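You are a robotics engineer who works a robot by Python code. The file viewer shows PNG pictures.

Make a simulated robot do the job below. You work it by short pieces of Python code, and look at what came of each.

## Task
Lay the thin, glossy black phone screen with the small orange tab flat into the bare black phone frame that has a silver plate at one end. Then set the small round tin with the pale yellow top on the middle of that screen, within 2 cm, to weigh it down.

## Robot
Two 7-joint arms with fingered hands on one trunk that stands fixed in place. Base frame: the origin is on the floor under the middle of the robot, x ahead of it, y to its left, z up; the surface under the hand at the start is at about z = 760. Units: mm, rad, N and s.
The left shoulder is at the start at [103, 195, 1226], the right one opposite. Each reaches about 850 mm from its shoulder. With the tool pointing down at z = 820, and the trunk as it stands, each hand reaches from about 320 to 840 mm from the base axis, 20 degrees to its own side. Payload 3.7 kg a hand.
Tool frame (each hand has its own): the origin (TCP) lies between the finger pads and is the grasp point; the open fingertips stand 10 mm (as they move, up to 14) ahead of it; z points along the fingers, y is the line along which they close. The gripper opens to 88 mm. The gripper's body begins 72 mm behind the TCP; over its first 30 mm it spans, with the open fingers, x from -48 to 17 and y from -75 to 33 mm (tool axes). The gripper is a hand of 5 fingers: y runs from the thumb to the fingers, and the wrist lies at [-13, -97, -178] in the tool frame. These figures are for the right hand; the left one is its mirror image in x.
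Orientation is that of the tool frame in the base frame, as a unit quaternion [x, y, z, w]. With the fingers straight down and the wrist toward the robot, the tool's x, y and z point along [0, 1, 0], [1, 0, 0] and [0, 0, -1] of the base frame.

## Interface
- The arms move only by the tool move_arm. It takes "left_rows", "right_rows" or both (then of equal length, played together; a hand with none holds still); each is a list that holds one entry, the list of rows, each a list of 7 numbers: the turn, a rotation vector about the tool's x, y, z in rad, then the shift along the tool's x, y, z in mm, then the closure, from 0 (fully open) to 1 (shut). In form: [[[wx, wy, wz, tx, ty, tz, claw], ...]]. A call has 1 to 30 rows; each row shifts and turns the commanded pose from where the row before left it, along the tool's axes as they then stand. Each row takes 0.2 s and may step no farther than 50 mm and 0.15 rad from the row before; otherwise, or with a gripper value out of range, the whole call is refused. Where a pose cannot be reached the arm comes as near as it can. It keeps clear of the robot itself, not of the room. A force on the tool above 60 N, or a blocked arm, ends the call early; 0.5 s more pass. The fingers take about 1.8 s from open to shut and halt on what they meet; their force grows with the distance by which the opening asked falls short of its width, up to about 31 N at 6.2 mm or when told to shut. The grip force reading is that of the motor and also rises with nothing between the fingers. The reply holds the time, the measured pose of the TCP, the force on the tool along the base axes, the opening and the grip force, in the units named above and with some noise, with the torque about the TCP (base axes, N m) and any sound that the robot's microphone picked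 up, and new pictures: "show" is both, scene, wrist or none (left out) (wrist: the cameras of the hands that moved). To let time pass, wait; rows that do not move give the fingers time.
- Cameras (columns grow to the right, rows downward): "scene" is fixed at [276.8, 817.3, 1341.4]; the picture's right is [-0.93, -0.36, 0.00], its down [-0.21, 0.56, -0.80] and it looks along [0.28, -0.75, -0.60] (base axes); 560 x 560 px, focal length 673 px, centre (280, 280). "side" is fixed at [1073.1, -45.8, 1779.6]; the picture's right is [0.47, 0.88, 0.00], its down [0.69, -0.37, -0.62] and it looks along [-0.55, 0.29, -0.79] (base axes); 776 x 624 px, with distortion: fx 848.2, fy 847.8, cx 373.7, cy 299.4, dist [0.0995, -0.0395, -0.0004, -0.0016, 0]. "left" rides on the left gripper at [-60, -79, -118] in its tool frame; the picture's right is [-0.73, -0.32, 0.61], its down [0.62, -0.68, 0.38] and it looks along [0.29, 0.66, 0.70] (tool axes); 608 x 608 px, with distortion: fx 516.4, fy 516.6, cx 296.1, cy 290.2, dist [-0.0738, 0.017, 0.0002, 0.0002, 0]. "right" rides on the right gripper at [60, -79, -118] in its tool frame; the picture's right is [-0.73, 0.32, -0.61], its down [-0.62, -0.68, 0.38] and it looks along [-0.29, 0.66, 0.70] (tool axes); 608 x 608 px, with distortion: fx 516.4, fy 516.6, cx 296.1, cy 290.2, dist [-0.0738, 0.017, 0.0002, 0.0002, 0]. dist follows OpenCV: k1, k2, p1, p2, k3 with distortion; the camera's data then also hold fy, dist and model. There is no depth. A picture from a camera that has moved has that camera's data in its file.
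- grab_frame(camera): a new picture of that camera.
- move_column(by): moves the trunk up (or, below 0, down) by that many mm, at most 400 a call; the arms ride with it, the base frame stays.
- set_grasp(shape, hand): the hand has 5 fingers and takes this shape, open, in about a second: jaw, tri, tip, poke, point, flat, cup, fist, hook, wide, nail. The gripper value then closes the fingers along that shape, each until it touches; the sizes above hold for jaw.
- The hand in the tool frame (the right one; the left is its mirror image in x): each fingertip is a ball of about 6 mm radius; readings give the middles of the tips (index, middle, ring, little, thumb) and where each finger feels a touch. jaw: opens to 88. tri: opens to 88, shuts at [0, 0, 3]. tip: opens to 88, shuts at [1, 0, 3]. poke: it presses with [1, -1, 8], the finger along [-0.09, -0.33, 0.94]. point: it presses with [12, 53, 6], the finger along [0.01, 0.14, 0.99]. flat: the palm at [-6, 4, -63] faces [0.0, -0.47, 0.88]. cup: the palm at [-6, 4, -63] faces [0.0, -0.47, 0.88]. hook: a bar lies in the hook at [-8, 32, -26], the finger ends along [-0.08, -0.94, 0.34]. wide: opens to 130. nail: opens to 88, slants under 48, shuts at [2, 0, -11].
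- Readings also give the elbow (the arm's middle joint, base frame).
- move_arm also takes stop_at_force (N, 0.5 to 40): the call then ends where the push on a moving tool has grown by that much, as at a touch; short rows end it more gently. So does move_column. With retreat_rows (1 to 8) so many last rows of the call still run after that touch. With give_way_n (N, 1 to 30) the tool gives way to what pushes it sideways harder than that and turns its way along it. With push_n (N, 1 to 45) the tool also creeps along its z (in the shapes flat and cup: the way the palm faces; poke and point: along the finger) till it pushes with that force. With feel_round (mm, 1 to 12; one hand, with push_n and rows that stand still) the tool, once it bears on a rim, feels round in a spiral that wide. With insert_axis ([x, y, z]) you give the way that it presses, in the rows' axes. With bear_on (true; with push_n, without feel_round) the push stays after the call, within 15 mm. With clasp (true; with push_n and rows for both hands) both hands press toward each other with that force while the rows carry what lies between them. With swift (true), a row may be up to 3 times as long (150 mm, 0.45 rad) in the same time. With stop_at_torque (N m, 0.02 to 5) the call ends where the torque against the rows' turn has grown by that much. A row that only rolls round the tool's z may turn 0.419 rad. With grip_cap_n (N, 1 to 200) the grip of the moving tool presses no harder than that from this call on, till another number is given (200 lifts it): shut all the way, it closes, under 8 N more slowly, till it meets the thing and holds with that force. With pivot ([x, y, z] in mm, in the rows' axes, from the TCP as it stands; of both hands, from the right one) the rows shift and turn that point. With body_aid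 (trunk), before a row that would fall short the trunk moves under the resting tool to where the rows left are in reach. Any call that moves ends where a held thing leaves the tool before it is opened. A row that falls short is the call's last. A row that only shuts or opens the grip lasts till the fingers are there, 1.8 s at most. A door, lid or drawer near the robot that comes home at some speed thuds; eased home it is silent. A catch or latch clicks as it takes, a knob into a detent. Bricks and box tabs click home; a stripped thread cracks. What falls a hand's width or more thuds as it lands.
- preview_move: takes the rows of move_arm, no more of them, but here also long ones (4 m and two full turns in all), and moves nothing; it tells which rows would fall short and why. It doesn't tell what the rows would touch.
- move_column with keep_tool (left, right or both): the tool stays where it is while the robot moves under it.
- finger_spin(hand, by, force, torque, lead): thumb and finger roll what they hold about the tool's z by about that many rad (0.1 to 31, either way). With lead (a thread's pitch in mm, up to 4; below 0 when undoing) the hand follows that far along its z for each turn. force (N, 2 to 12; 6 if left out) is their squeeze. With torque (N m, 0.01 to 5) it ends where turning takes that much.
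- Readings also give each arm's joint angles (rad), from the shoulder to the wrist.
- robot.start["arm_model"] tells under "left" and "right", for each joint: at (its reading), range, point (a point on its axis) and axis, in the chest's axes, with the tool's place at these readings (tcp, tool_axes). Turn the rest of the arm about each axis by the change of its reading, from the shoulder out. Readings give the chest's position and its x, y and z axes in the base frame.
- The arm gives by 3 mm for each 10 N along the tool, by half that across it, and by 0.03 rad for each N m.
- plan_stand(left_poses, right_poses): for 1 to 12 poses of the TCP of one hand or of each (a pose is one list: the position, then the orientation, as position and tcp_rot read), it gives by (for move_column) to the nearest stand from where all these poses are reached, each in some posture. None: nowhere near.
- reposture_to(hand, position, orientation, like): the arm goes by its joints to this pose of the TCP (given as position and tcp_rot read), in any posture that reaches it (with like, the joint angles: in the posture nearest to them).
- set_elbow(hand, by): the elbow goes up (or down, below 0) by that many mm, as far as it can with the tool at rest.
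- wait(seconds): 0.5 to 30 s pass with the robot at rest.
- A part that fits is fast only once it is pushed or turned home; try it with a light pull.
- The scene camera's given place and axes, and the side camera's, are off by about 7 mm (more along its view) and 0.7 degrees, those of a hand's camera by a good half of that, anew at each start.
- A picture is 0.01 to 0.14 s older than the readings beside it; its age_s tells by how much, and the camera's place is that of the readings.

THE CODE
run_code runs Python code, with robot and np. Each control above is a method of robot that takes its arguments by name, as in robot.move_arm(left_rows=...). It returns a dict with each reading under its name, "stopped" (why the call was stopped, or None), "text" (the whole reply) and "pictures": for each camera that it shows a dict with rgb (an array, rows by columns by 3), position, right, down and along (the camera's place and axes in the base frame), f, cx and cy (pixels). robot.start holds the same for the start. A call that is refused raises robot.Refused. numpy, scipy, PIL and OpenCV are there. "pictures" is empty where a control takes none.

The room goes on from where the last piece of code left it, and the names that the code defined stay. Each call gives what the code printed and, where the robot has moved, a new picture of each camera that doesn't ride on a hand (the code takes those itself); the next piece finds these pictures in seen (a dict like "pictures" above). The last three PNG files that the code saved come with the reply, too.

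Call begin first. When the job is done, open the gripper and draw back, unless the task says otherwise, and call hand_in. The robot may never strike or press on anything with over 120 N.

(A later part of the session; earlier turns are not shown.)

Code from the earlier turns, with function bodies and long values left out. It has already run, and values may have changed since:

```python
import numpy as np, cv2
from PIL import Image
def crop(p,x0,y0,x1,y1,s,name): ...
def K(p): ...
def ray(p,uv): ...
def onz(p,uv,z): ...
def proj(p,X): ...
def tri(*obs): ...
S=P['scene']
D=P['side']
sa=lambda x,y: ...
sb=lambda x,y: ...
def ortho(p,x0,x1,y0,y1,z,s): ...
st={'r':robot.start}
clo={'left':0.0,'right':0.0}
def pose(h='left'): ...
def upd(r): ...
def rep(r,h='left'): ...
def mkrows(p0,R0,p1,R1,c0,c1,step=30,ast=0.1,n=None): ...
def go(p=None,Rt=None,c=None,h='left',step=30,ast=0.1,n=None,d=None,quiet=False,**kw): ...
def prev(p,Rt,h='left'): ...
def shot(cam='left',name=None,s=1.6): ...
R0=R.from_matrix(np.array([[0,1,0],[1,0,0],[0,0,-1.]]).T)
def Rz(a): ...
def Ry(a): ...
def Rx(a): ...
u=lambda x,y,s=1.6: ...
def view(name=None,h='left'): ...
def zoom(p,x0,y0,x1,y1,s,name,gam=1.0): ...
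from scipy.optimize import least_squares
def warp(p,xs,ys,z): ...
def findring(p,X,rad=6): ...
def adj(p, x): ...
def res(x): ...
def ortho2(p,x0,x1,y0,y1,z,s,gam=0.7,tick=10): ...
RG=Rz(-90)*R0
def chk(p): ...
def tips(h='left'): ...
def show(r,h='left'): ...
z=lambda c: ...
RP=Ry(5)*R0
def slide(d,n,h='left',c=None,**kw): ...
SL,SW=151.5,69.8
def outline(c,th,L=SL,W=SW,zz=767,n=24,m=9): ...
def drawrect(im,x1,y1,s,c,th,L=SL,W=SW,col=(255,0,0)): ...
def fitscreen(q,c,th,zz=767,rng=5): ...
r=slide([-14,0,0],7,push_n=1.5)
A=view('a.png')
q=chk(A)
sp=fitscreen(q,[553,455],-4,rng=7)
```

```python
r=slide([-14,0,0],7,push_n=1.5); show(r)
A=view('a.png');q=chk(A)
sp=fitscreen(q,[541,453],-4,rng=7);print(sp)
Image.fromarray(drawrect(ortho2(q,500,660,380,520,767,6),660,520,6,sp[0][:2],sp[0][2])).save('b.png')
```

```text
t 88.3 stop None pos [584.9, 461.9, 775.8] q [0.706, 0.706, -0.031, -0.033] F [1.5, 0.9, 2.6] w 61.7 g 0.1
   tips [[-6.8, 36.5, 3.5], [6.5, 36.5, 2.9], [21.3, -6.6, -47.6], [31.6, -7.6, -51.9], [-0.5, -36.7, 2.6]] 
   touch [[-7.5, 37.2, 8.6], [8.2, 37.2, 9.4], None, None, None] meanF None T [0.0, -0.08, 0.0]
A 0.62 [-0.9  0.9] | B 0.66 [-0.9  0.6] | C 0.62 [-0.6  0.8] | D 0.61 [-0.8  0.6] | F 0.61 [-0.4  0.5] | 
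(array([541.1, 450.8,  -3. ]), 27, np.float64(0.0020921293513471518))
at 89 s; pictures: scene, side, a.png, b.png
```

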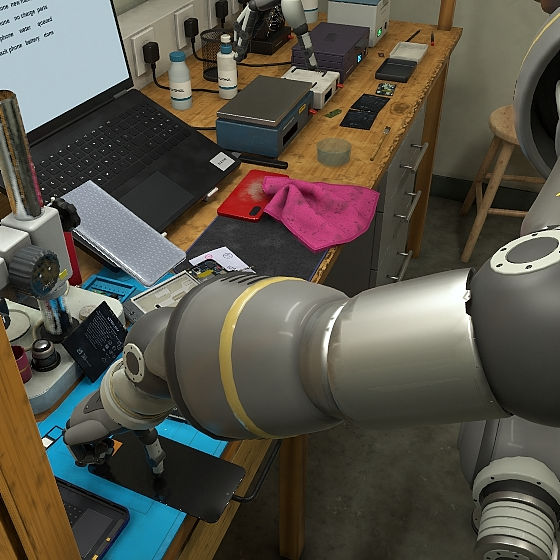

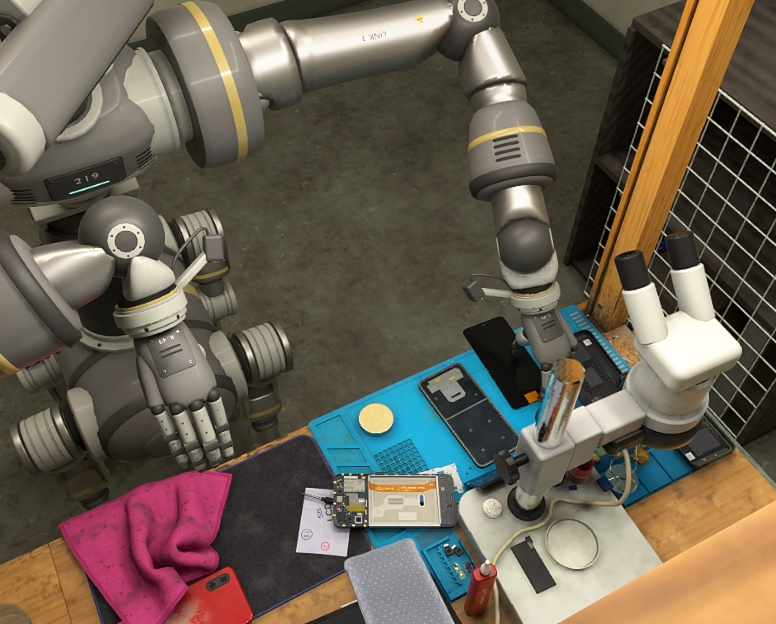

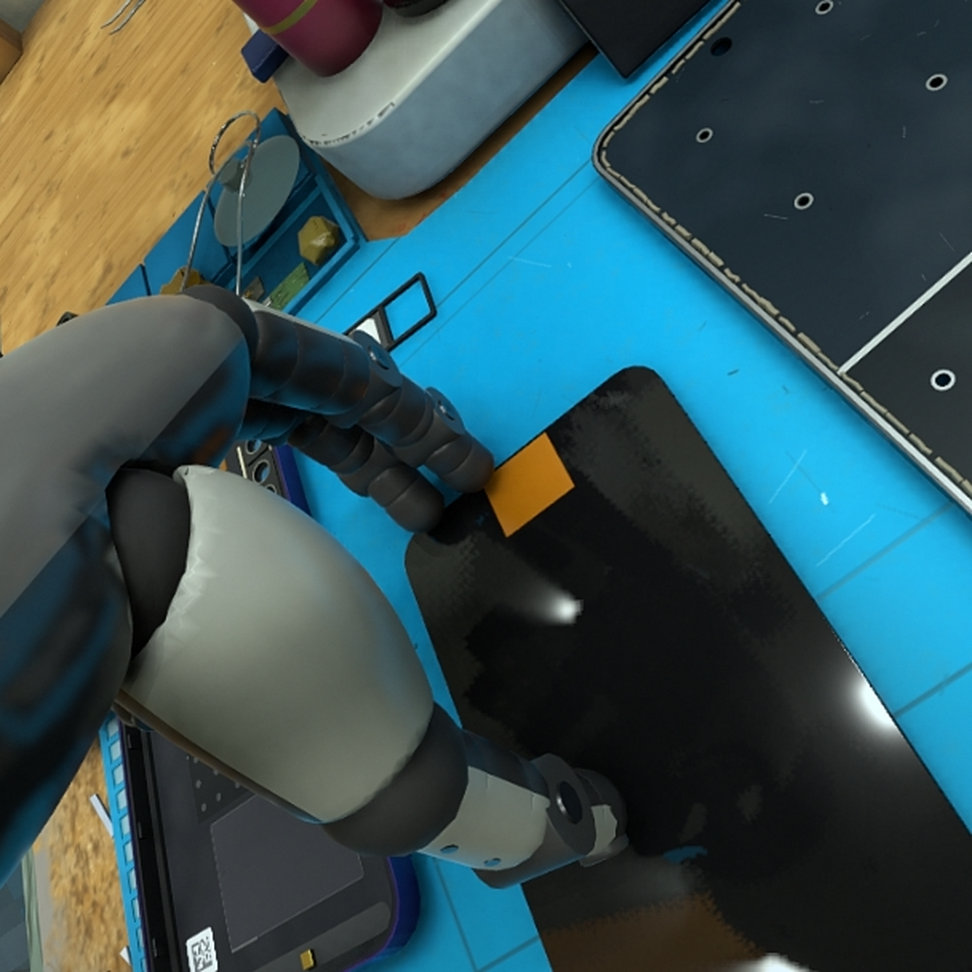

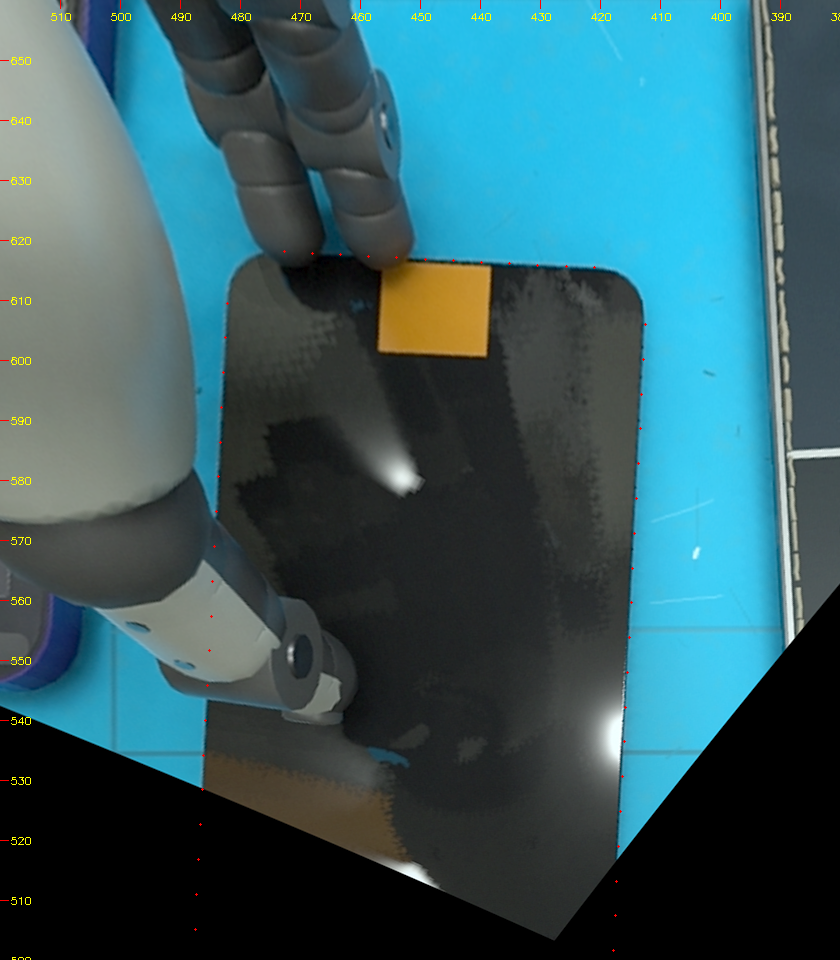

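```python
r=slide([-11,0,0],6,push_n=1.5); show(r)
A=view();q=chk(A)
sp=fitscreen(q,[530,449],-1,rng=7);print(sp)
r=go(d=[4,0,3],n=2)
r=go(d=[0,-12,0],step=6)
r=go(d=[0,0,-6],step=1,stop_at_force=2); print(tips()[[0,1,4]])
r=slide([-13,0,0],7,push_n=1.5); show(r)
A=view('a.png');q=chk(A)
sp=fitscreen(q,[521,448],-1,rng=7);print(sp)
Image.fromarray(drawrect(ortho2(q,480,640,380,520,767,6),640,520,6,sp[0][:2],sp[0][2])).save('b.png')
```

```text
t 90.3 stop None pos [573.6, 462.4, 777.4] q [0.707, 0.705, -0.032, -0.033] F [0.5, -0.1, 1.6] w 60.6 g 0.1
   tips [[-6.7, 36.2, 3.2], [6.6, 35.5, 2.4], [21.3, -6.6, -47.6], [31.6, -7.6, -51.9], [-0.5, -36.7, 2.6]] 
   touch [None, [5.7, 36.3, 9.0], None, None, None] meanF None T [-0.01, -0.06, -0.02]
B 0.66 [1.1 0.6] | C 0.63 [1.2 0.6] | D 0.65 [1.2 0.5] | F 0.62 [1.4 0.6] | 
(array([532.2, 449. ,  -1. ]), 28, np.float64(0.13733122739344053))
t 91.6 stop None pos [575.9, 461.7, 779.7] q [0.707, 0.705, -0.032, -0.034] F [-0.1, -1.4, 0.3] w 61.2 g 0.1
t 92.3 stop None pos [576.9, 450.0, 780.0] q [0.706, 0.706, -0.033, -0.034] F [0.2, -0.3, 0.2] w 61.2 g 0.1
t 94.2 stop stopped in row 6 (left hand): the force on the tool changed by as much as was asked; the commanded pose now lies on the row's line, as far along as the tool got pos [578.0, 450.2, 776.5] q [0.706, 0.706, -0.031, -0.034] F [-0.3, -0.4, 2.4] w 61.3 g 0.0
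[[614.4 443.1 770.1]
 [613.7 457.6 770.1]
 [541.2 449.7 777.3]]
t 95.9 stop None pos [565.6, 450.1, 776.4] q [0.707, 0.706, -0.031, -0.033] F [1.1, -0.4, 2.3] w 61.7 g 0.1
   tips [[-7.1, 36.8, 3.0], [7.5, 38.1, 2.7], [21.3, -6.6, -47.6], [31.6, -7.6, -51.9], [-0.5, -36.7, 2.6]] 
   touch [None, [6.9, 37.5, 9.1], None, None, None] meanF None T [-0.01, -0.09, -0.03]
A 0.65 [-0.8  0.5] | B 0.67 [-0.6  0.1] | C 0.63 [-0.2  0.4] | D 0.64 [-0.2  0. ] | F 0.61 [ 0.2 -0.1] | 
(array([524.4, 447.6,  -1. ]), 25, np.float64(0.02432101015927718))
at 96 s; pictures: scene, side, a.png, b.png
```

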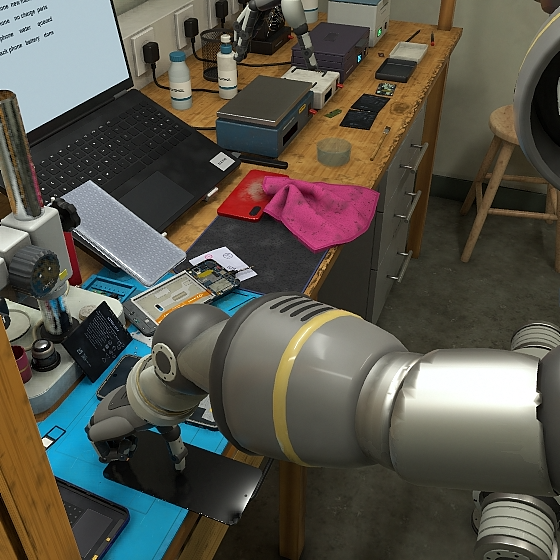

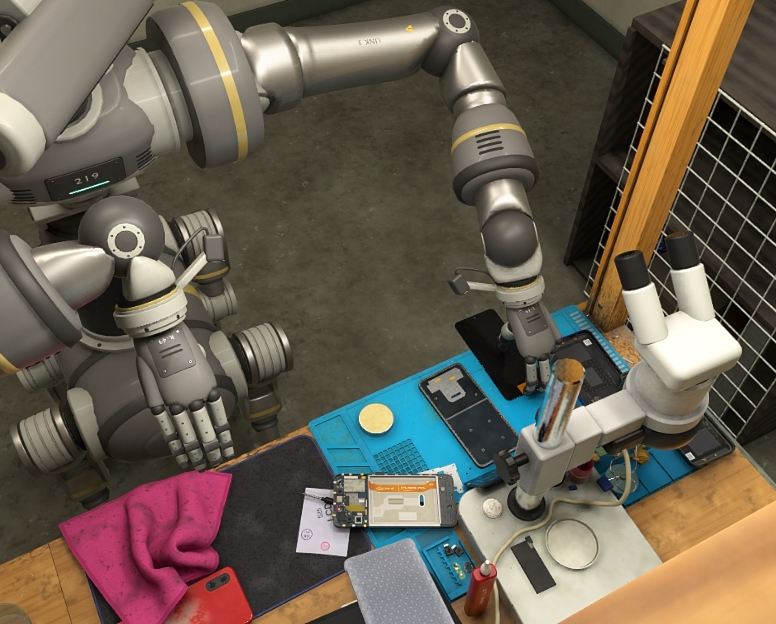

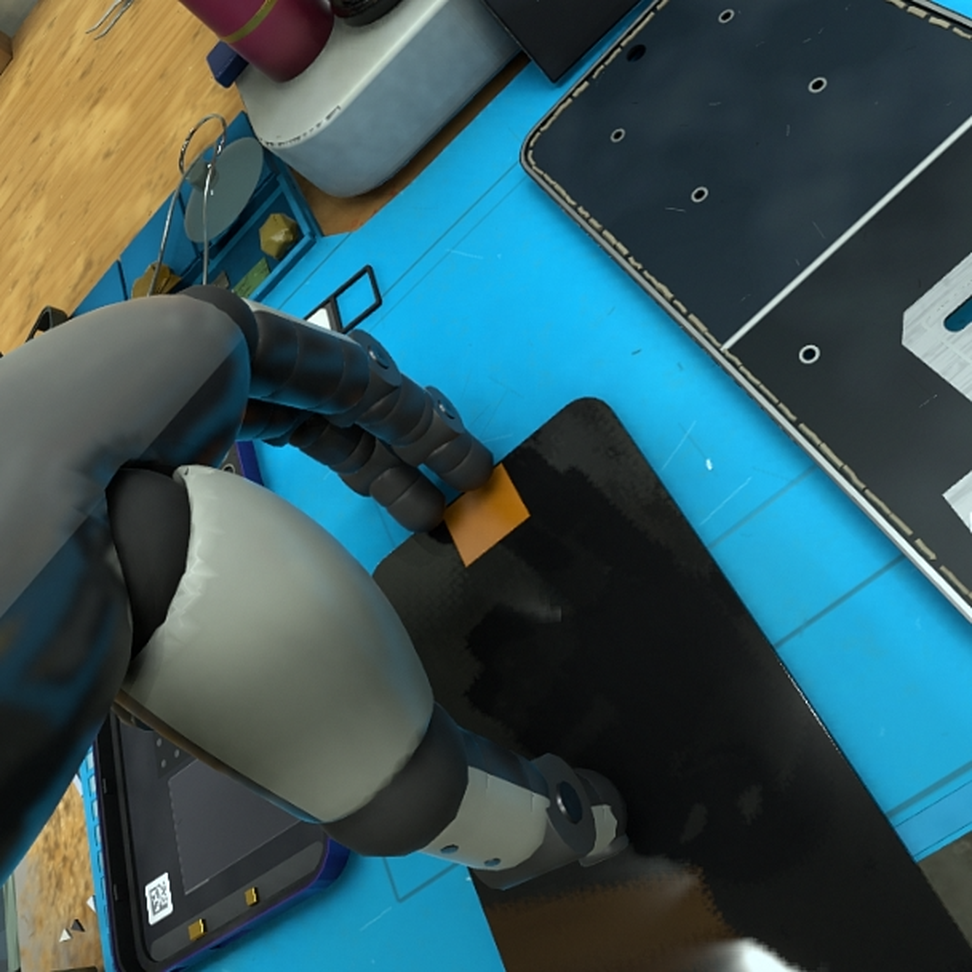

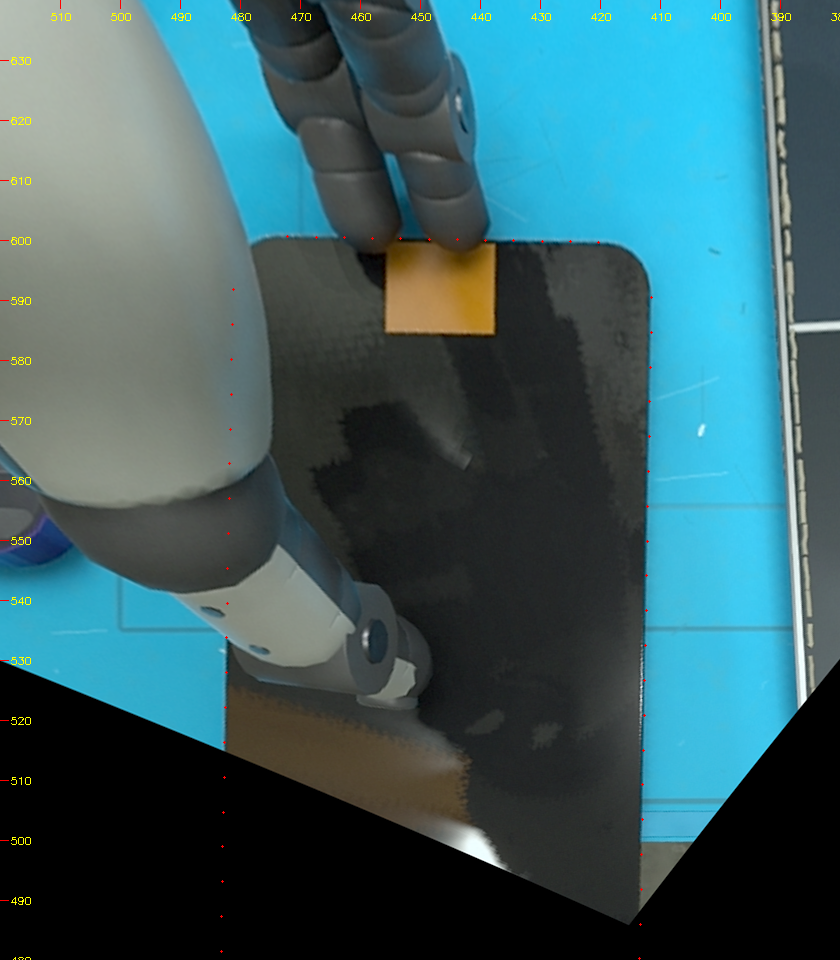

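```python
r=slide([-5,0,0],3,push_n=1.5); show(r)
r=go(d=[3,0,4],n=2)
r=go(d=[0,0,30],step=10)
r=go([520,440,815],Rz(-45)*R0,c=0.2)
r=go([483,447,805],RG,c=0.05); show(r)
A=view('a.png');q=chk(A)
sp=fitscreen(q,[520,448],-1,rng=7);print(sp)
Image.fromarray(drawrect(ortho2(q,430,610,380,520,767,5),610,520,5,sp[0][:2],sp[0][2])).save('b.png')
```

```text
t 97.5 stop None pos [558.1, 451.0, 777.9] q [0.706, 0.706, -0.032, -0.033] F [0.6, -0.7, -0.4] w 59.9 g 0.0
   tips [[-7.1, 36.8, 3.0], [7.1, 33.8, 3.0], [21.3, -6.6, -47.6], [31.6, -7.6, -51.9], [-0.5, -36.7, 2.6]] 
   touch None meanF None T [0.03, -0.02, 0.02]
t 98.4 stop None pos [560.6, 451.0, 781.6] q [0.707, 0.706, -0.032, -0.033] F [-0.3, -1.0, 0.9] w 61.0 g 0.0
t 99.4 stop None pos [562.6, 448.6, 810.6] q [0.707, 0.706, -0.032, -0.033] F [0.3, 0.2, 0.3] w 61.0 g 0.1
t 101.5 stop None pos [520.6, 441.6, 816.6] q [0.923, 0.384, -0.001, 0.0] F [-0.2, -0.3, -0.2] w 69.3 g 0.1
t 103.5 stop None pos [482.2, 447.1, 804.3] q [1.0, 0.0, 0.003, 0.0] F [-1.1, -0.2, 0.2] w 80.3 g 0.0
t 103.5 stop None pos [482.2, 447.1, 804.3] q [1.0, 0.0, 0.003, 0.0] F [-1.1, -0.2, 0.2] w 80.3 g 0.0
   tips [[-8.0, 48.7, 3.2], [6.6, 47.0, 2.7], [21.3, -6.6, -47.6], [31.6, -7.6, -51.9], [1.0, -48.4, 2.2]] 
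   touch None meanF None T [-0.04, -0.01, 0.04]
B 0.67 [-1.2 -0.1] | E 0.75 [-0.6  0.2] | 
(array([513.9, 447.7,  -0.7]), 20, np.float64(0.10708785281359197))
at 104 s; pictures: scene, side, a.png, b.png
```

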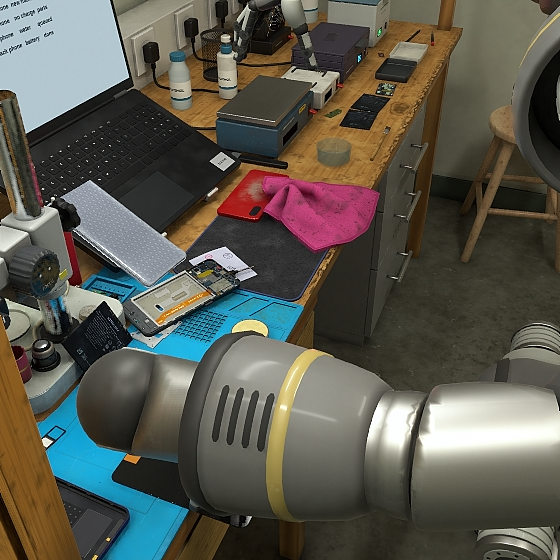

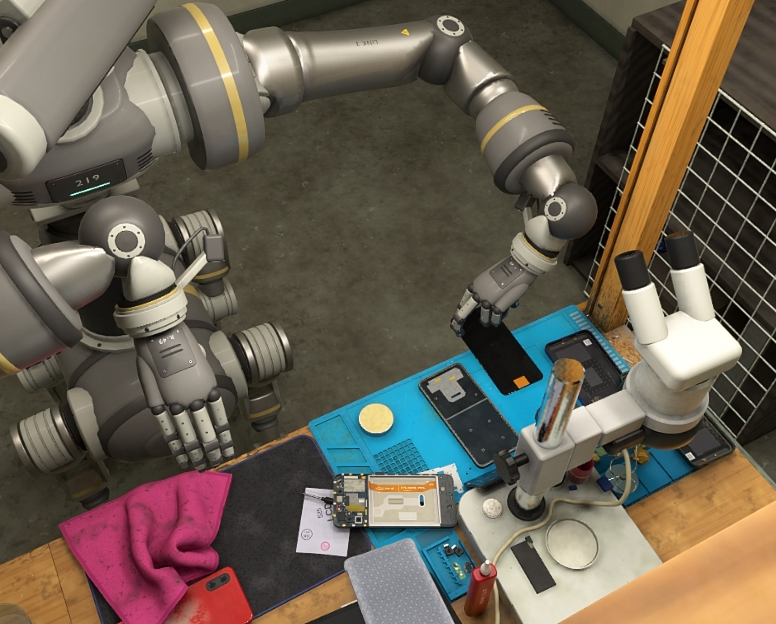

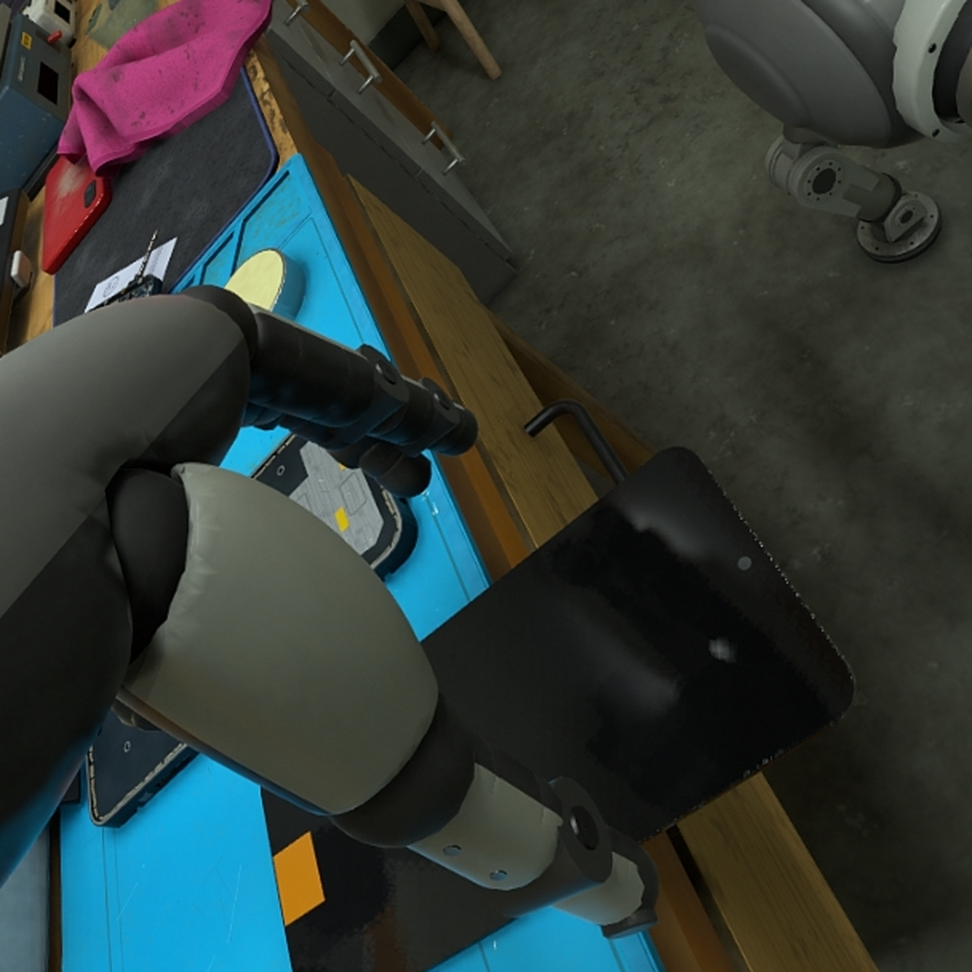

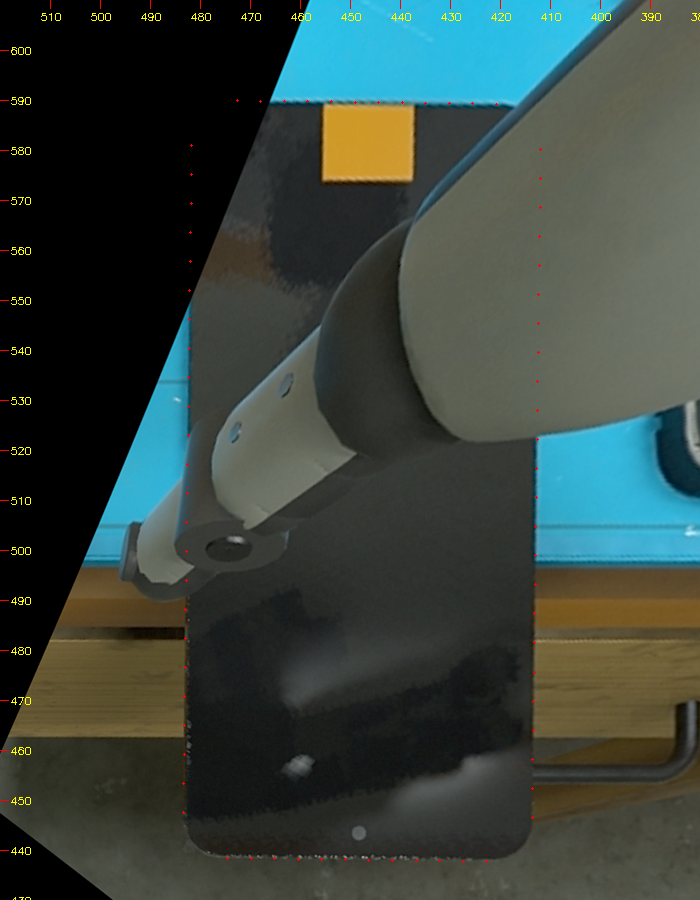

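```python
RG3=Rz(-90.7)*R0
r=go([482,448,782],RG3,step=6,stop_at_force=4)
A=view();q=chk(A);print(fitscreen(q,[514,448],-.7,rng=4),tips()[[0,1,4]])
r=go([482,448,771],RG3,step=2,stop_at_force=2.5)
r=go([482,448,765.5],RG3,step=1.5,stop_at_force=2.5)
A=view('a.png');show(st['r']);q=chk(A);print(fitscreen(q,[514,448],-.7,rng=4),tips()[[0,1,4]])
```

```text
t 105.3 stop None pos [481.9, 448.7, 782.3] q [1.0, -0.008, -0.002, 0.001] F [-1.0, 0.2, 0.4] w 80.3 g 0.1

(array([515.6, 448.1,  -0.5]), 15, np.float64(0.09810119543013313)) [[472.2 402.3 780.1]
 [487.7 401.6 779.8]
 [482.7 497.1 780.6]]
t 107.5 stop None pos [481.3, 447.7, 769.6] q [1.0, -0.008, -0.002, 0.001] F [0.1, 0.0, -0.3] w 80.3 g 0.0
t 108.5 stop None pos [482.5, 446.4, 765.5] q [1.0, -0.003, 0.001, -0.001] F [0.8, -0.1, 0.3] w 80.3 g 0.0
t 109.0 stop None pos [482.5, 446.2, 765.7] q [1.0, -0.003, 0.001, -0.001] F [0.3, 0.3, -1.0] w 80.3 g 0.0
   tips [[-8.9, 46.5, 2.4], [6.6, 47.0, 2.7], [21.3, -6.6, -47.6], [31.6, -7.6, -51.9], [0.0, -48.4, 1.7]] 
   touch None meanF [-0.41, 0.22, 0.19] T [-0.02, 0.03, -0.03]

(array([513.1, 449.7,  -1.2]), 18, np.float64(0.06806218122093763)) [[473.3 399.8 763.2]
 [488.8 399.2 762.9]
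 [482.8 494.6 764.1]]
at 109 s; pictures: scene, side, a.png
```

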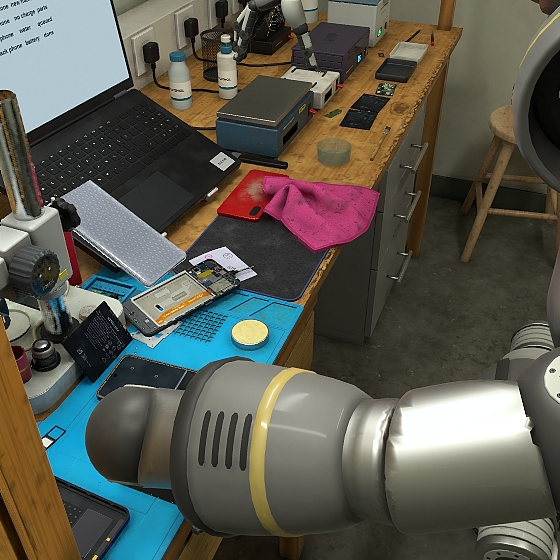

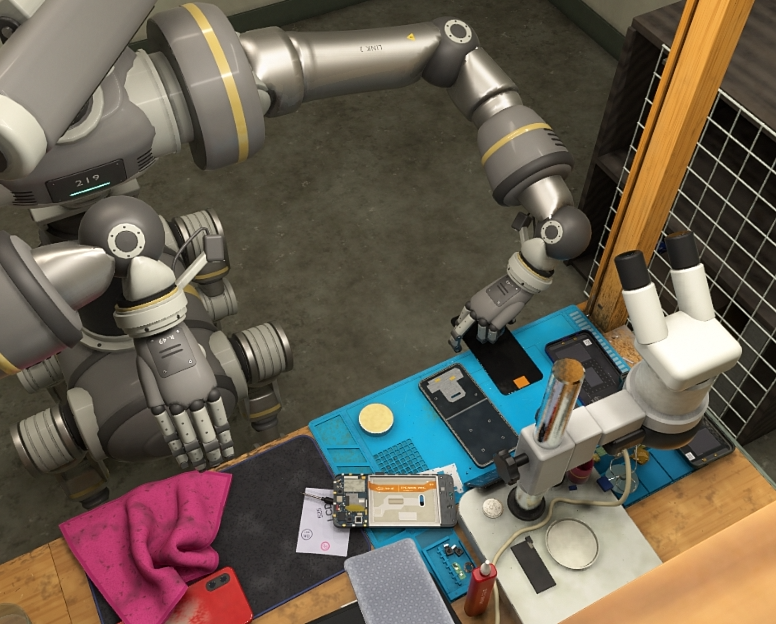

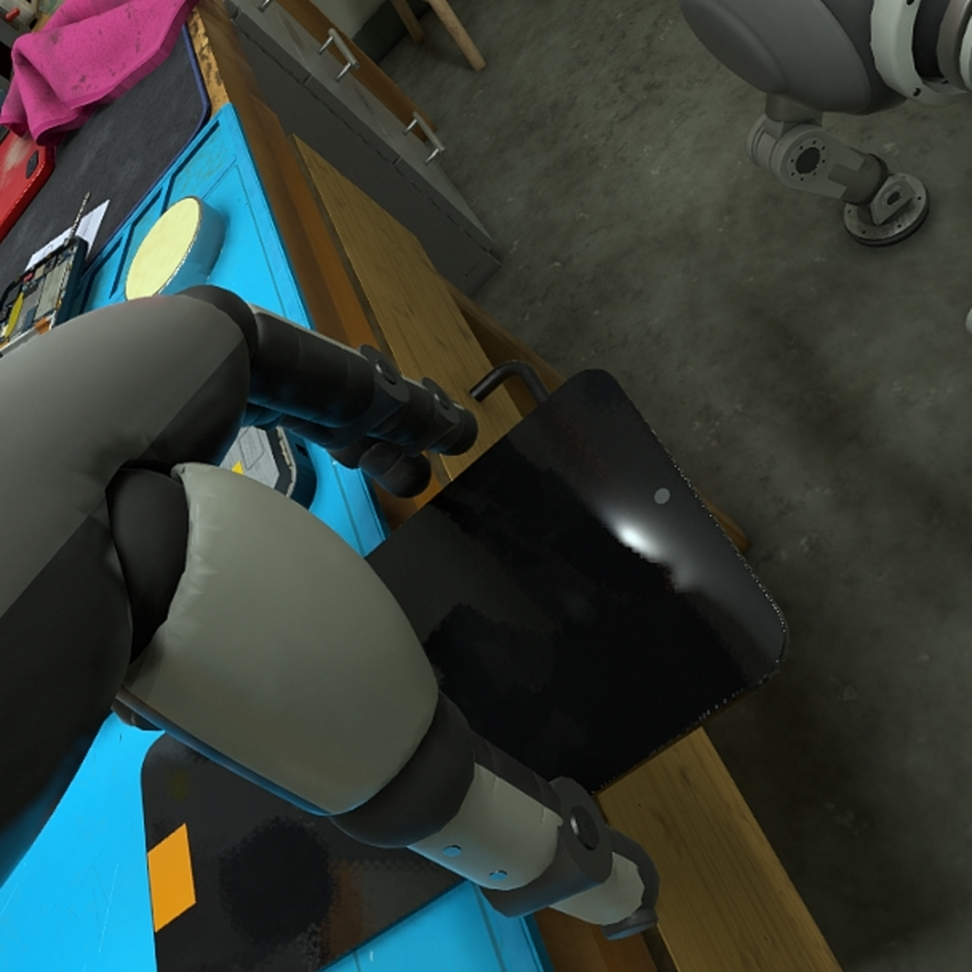

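```python
r=go(d=[0,1.2,0],n=1)
r=upd(robot.move_arm(left_rows=[[z(c) for c in (0.1,0.13,0.16,0.19,0.22,0.25,0.28,0.31,0.31)]],grip_cap_n=4)); clo['left']=0.31; show(r)
for i in range(3):
    r=upd(robot.wait(seconds=0.5)); show(r)
A=view('a.png');show(st['r'])
```

```text
t 109.5 stop None pos [483.7, 448.2, 766.9] q [1.0, -0.003, 0.001, -0.001] F [-0.5, -0.4, 0.2] w 80.3 g 0.1
t 111.9 stop None pos [483.6, 448.2, 766.8] q [1.0, -0.003, 0.001, -0.001] F [0.1, -0.3, -0.5] w 70.1 g 4.1
   tips [[-7.1, 39.3, 2.6], [7.1, 38.5, 3.3], [21.0, -4.7, -51.6], [30.2, -5.5, -56.2], [0.2, -41.0, 2.6]] 
   touch [[-6.6, 33.4, 2.9], [7.3, 33.8, 2.6], None, None, [-0.3, -35.9, 1.5]] meanF [-0.11, -0.15, -0.04] T [0.03, -0.02, -0.01]
t 112.4 stop None pos [483.6, 448.2, 766.8] q [1.0, -0.003, 0.001, -0.001] F [0.6, 0.7, -1.5] w 70.1 g 4.3
   tips [[-7.1, 39.3, 2.6], [7.1, 38.5, 3.3], [21.0, -4.7, -51.6], [30.2, -5.5, -56.2], [0.2, -41.0, 2.6]] 
   touch [[-7.8, 33.1, 3.0], [7.3, 33.7, 3.0], None, None, [0.4, -36.0, 1.9]] meanF [-0.41, 0.65, 0.06] T [-0.03, 0.01, 0.03]
t 112.9 stop None pos [483.6, 448.2, 766.8] q [1.0, -0.003, 0.001, -0.001] F [0.1, -0.2, -1.3] w 70.1 g 4.2
   tips [[-7.1, 39.3, 2.6], [7.1, 38.5, 3.3], [21.0, -4.7, -51.6], [30.2, -5.5, -56.2], [0.2, -41.0, 2.6]] 
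   touch [[-6.6, 33.6, 3.7], [7.7, 33.9, 3.3], None, None, [-0.3, -36.0, 2.3]] meanF [0.23, 0.04, 0.18] T [-0.03, -0.02, -0.02]
t 113.4 stop None pos [483.6, 448.2, 766.8] q [1.0, -0.003, 0.001, -0.001] F [0.5, 0.3, 0.2] w 70.1 g 4.2
   tips [[-7.1, 39.3, 2.6], [7.1, 38.5, 3.3], [21.0, -4.7, -51.6], [30.2, -5.5, -56.2], [0.2, -41.0, 2.6]] 
   touch [[-7.6, 34.4, 2.9], [6.6, 33.4, 3.0], None, None, [-0.2, -35.7, 1.5]] meanF [-0.18, 0.15, 0.28] T [0.0, -0.02, -0.02]
t 114.0 stop None pos [483.6, 448.2, 766.8] q [1.0, -0.003, 0.001, -0.001] F [1.1, -0.7, -0.1] w 70.1 g 4.2
   tips [[-7.1, 39.3, 2.6], [7.1, 38.5, 3.3], [21.0, -4.7, -51.6], [30.2, -5.5, -56.2], [0.2, -41.0, 2.6]] 
   touch [[-7.2, 33.9, 2.5], [6.9, 34.0, 2.9], None, None, [-0.2, -36.0, 1.8]] meanF [-0.2, 0.32, -0.08] T [0.01, 0.0, 0.01]
at 114 s; pictures: scene, side, a.png
```

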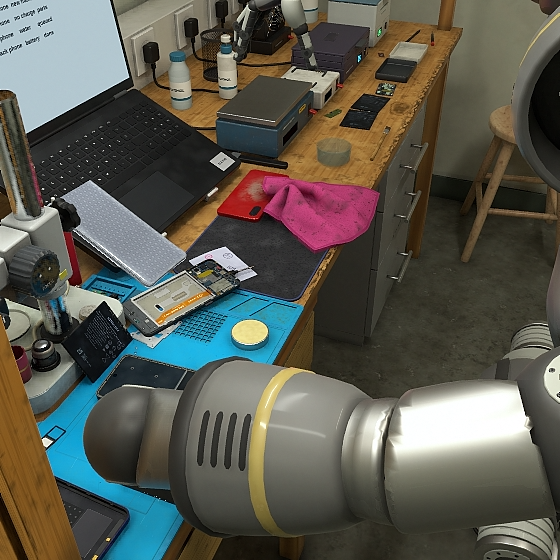

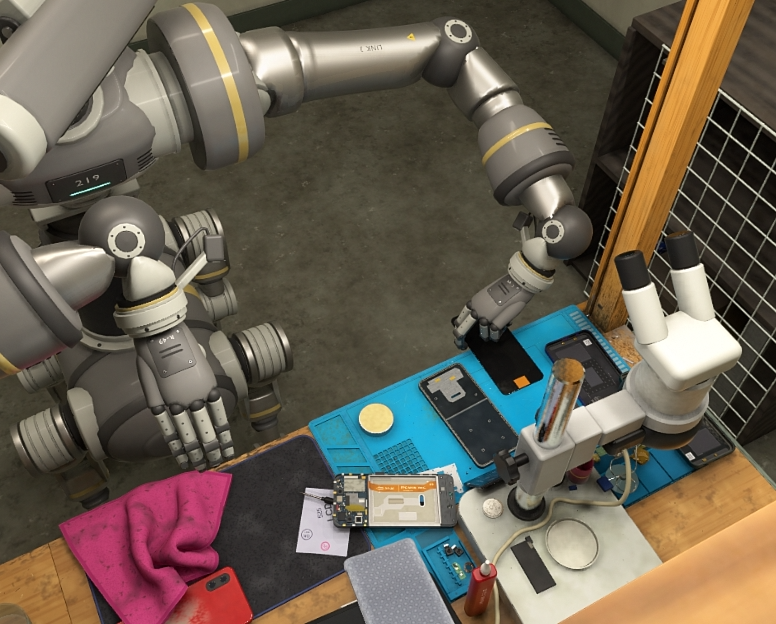

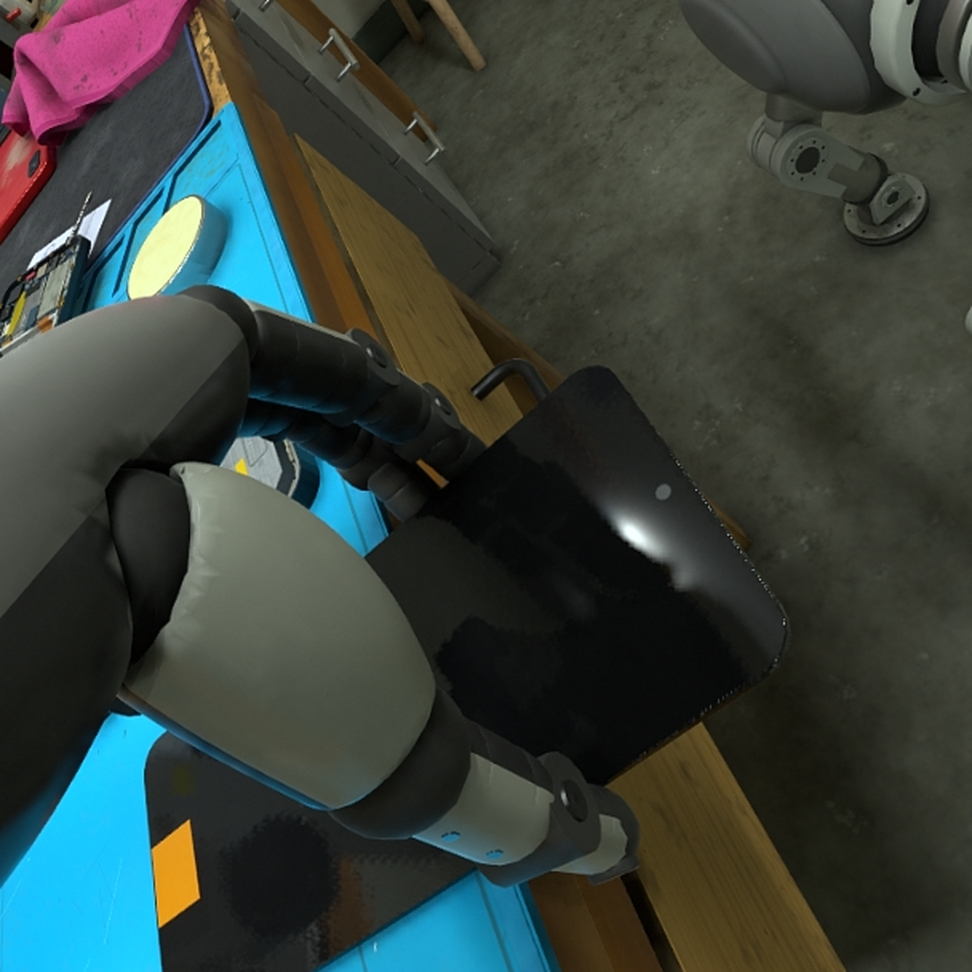

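```python
r=upd(robot.move_arm(left_rows=[[z(0.33)]*4],grip_cap_n=9)); clo['left']=0.33; show(r)
G0=view(); show(st['r'])
r=slide([0,0,4],4); show(r)
G1=view('a.png'); show(st['r'])
r=upd(robot.wait(seconds=2)); show(r)
G2=view()
def tabpts(p):
    hsv=cv2.cvtColor(p['rgb'],cv2.COLOR_RGB2HSV)
    m=((hsv[...,0]>10)&(hsv[...,0]<25)&(hsv[...,1]>170)&(hsv[...,2]>150)).astype(np.uint8);m[:470]=0;m[:,200:]=0
    yy,xx=np.nonzero(m);return np.round([xx.mean(),yy.mean(),len(xx)],2).tolist()
print([tabpts(p) for p in (A,G0,G1,G2)])
```

```text
t 115.0 stop None pos [483.5, 448.2, 766.7] q [1.0, -0.003, 0.001, -0.001] F [0.1, 0.4, 0.3] w 67.6 g 8.9
   tips [[-6.8, 38.6, 4.3], [7.1, 37.8, 3.9], [21.1, -2.4, -55.1], [31.5, -5.2, -59.0], [-0.6, -39.0, 2.7]] 
   touch [[-7.0, 35.4, 0.9], [6.8, 34.9, 2.1], None, None, [0.1, -35.5, 2.3]] meanF [0.02, -0.13, 0.06] T [0.0, 0.01, 0.0]
t 115.5 stop None pos [483.5, 448.2, 766.7] q [1.0, -0.003, 0.001, -0.001] F [0.5, -0.2, -0.7] w 67.7 g 9.1
   tips [[-6.8, 38.6, 4.3], [7.1, 37.8, 3.9], [21.1, -2.4, -55.1], [31.5, -5.2, -59.0], [-0.6, -39.0, 2.7]] 
   touch [[-7.0, 34.9, 1.6], [6.5, 34.1, 1.8], None, None, [0.6, -34.9, 2.0]] meanF [0.26, 0.41, -0.06] T [-0.03, 0.01, -0.02]
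t 116.9 stop None pos [481.8, 447.2, 770.8] q [1.0, -0.003, 0.001, -0.001] F [-0.3, 0.7, -0.5] w 59.8 g 7.7
   tips [[-6.5, 36.9, 2.7], [7.8, 33.6, 2.3], [21.1, -2.4, -55.1], [31.5, -5.2, -59.0], [-0.4, -38.1, 2.8]] 
   touch [[-8.8, 35.5, -7.2], [8.1, 35.8, -7.5], None, None, [-1.2, -33.1, 0.6]] meanF None T [0.01, 0.02, -0.01]
t 117.4 stop None pos [481.9, 447.4, 770.8] q [1.0, -0.003, 0.001, -0.001] F [-0.3, 0.6, -0.4] w 63.3 g 8.8
   tips [[-6.9, 38.8, 2.6], [6.5, 35.0, 2.7], [21.1, -2.4, -55.1], [31.5, -5.2, -59.0], [0.5, -36.8, 2.4]] 
   touch [[-8.1, 36.6, -7.1], [6.6, 37.5, -5.8], None, None, [-0.3, -32.7, 1.5]] meanF [0.09, -0.2, -0.74] T [0.0, 0.01, 0.02]
t 119.4 stop None pos [481.9, 447.3, 770.8] q [1.0, -0.003, 0.001, -0.001] F [-0.2, 0.5, -1.2] w 58.9 g 2.0
   tips [[-7.0, 37.7, 3.1], [6.5, 35.0, 2.7], [21.1, -5.4, -49.9], [30.6, -6.2, -55.0], [0.2, -38.1, 2.3]] 
   touch [[-7.5, 36.8, -8.3], [6.1, 36.1, -7.2], None, None, [-1.0, -34.0, 0.8]] meanF [0.11, 0.04, -0.33] T [-0.03, -0.02, 0.01]
[[109.29, 546.27, 1244.0], [107.74, 545.29, 1222.0], [105.75, 534.19, 1234.0], [105.72, 537.18, 1251.0]]
at 120 s; pictures: scene, side, a.png
```

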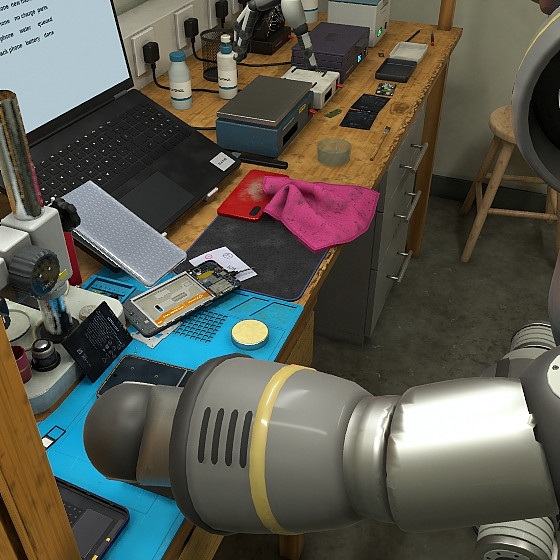

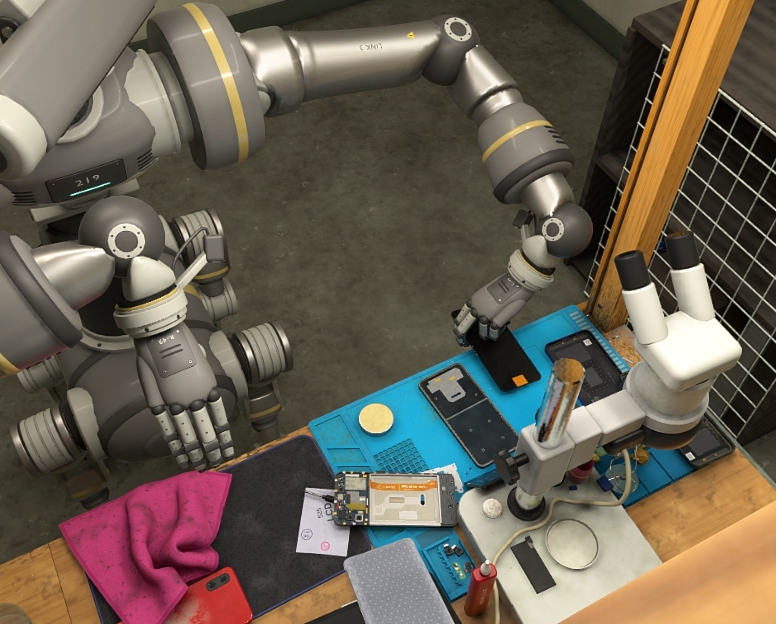

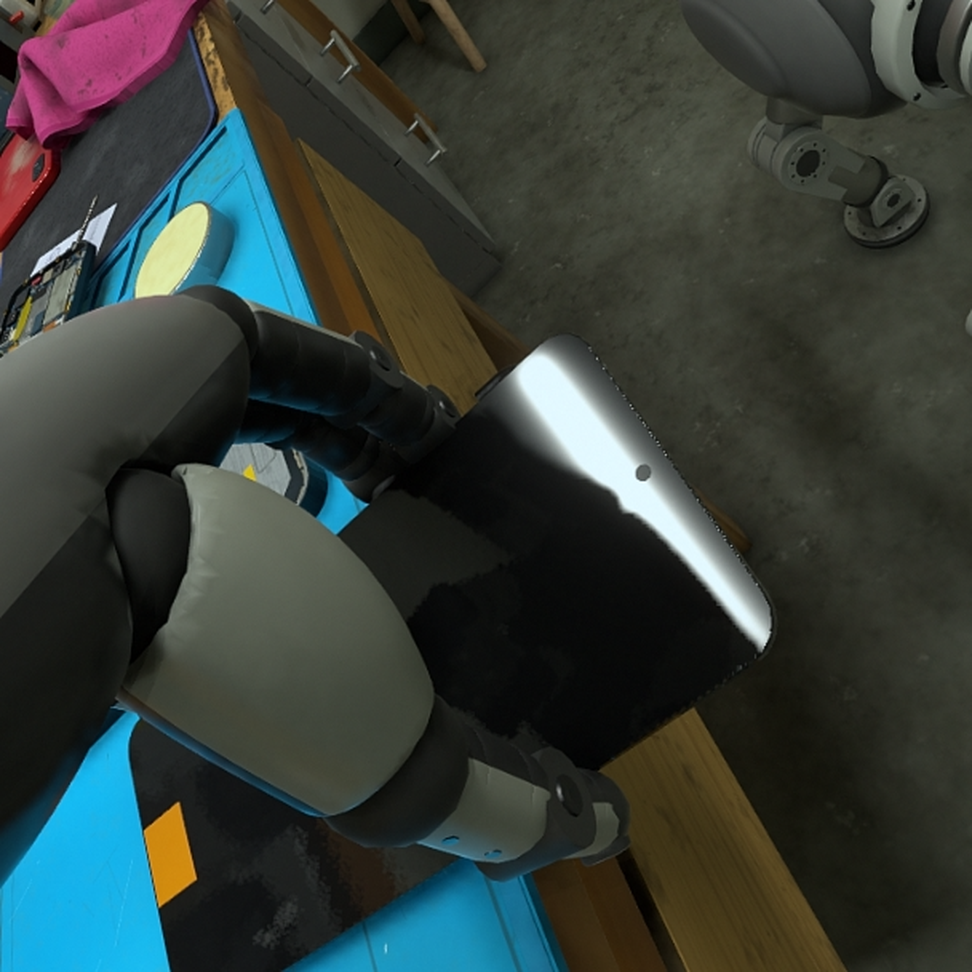

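```python
G3=shot()
zoom(G3,60,190,540,608,2.2,'a.png',0.55)
Dn=seen['side']
Image.fromarray(np.vstack([np.hstack([D['rgb'][440:624,280:520],Dn['rgb'][440:624,280:520]]),np.hstack([S['rgb'][200:384,70:310],seen['scene']['rgb'][200:384,70:310]])])).resize((1200,920),Image.LANCZOS).save('b.png')
```

```text
at 120 s; pictures: a.png, b.png
```

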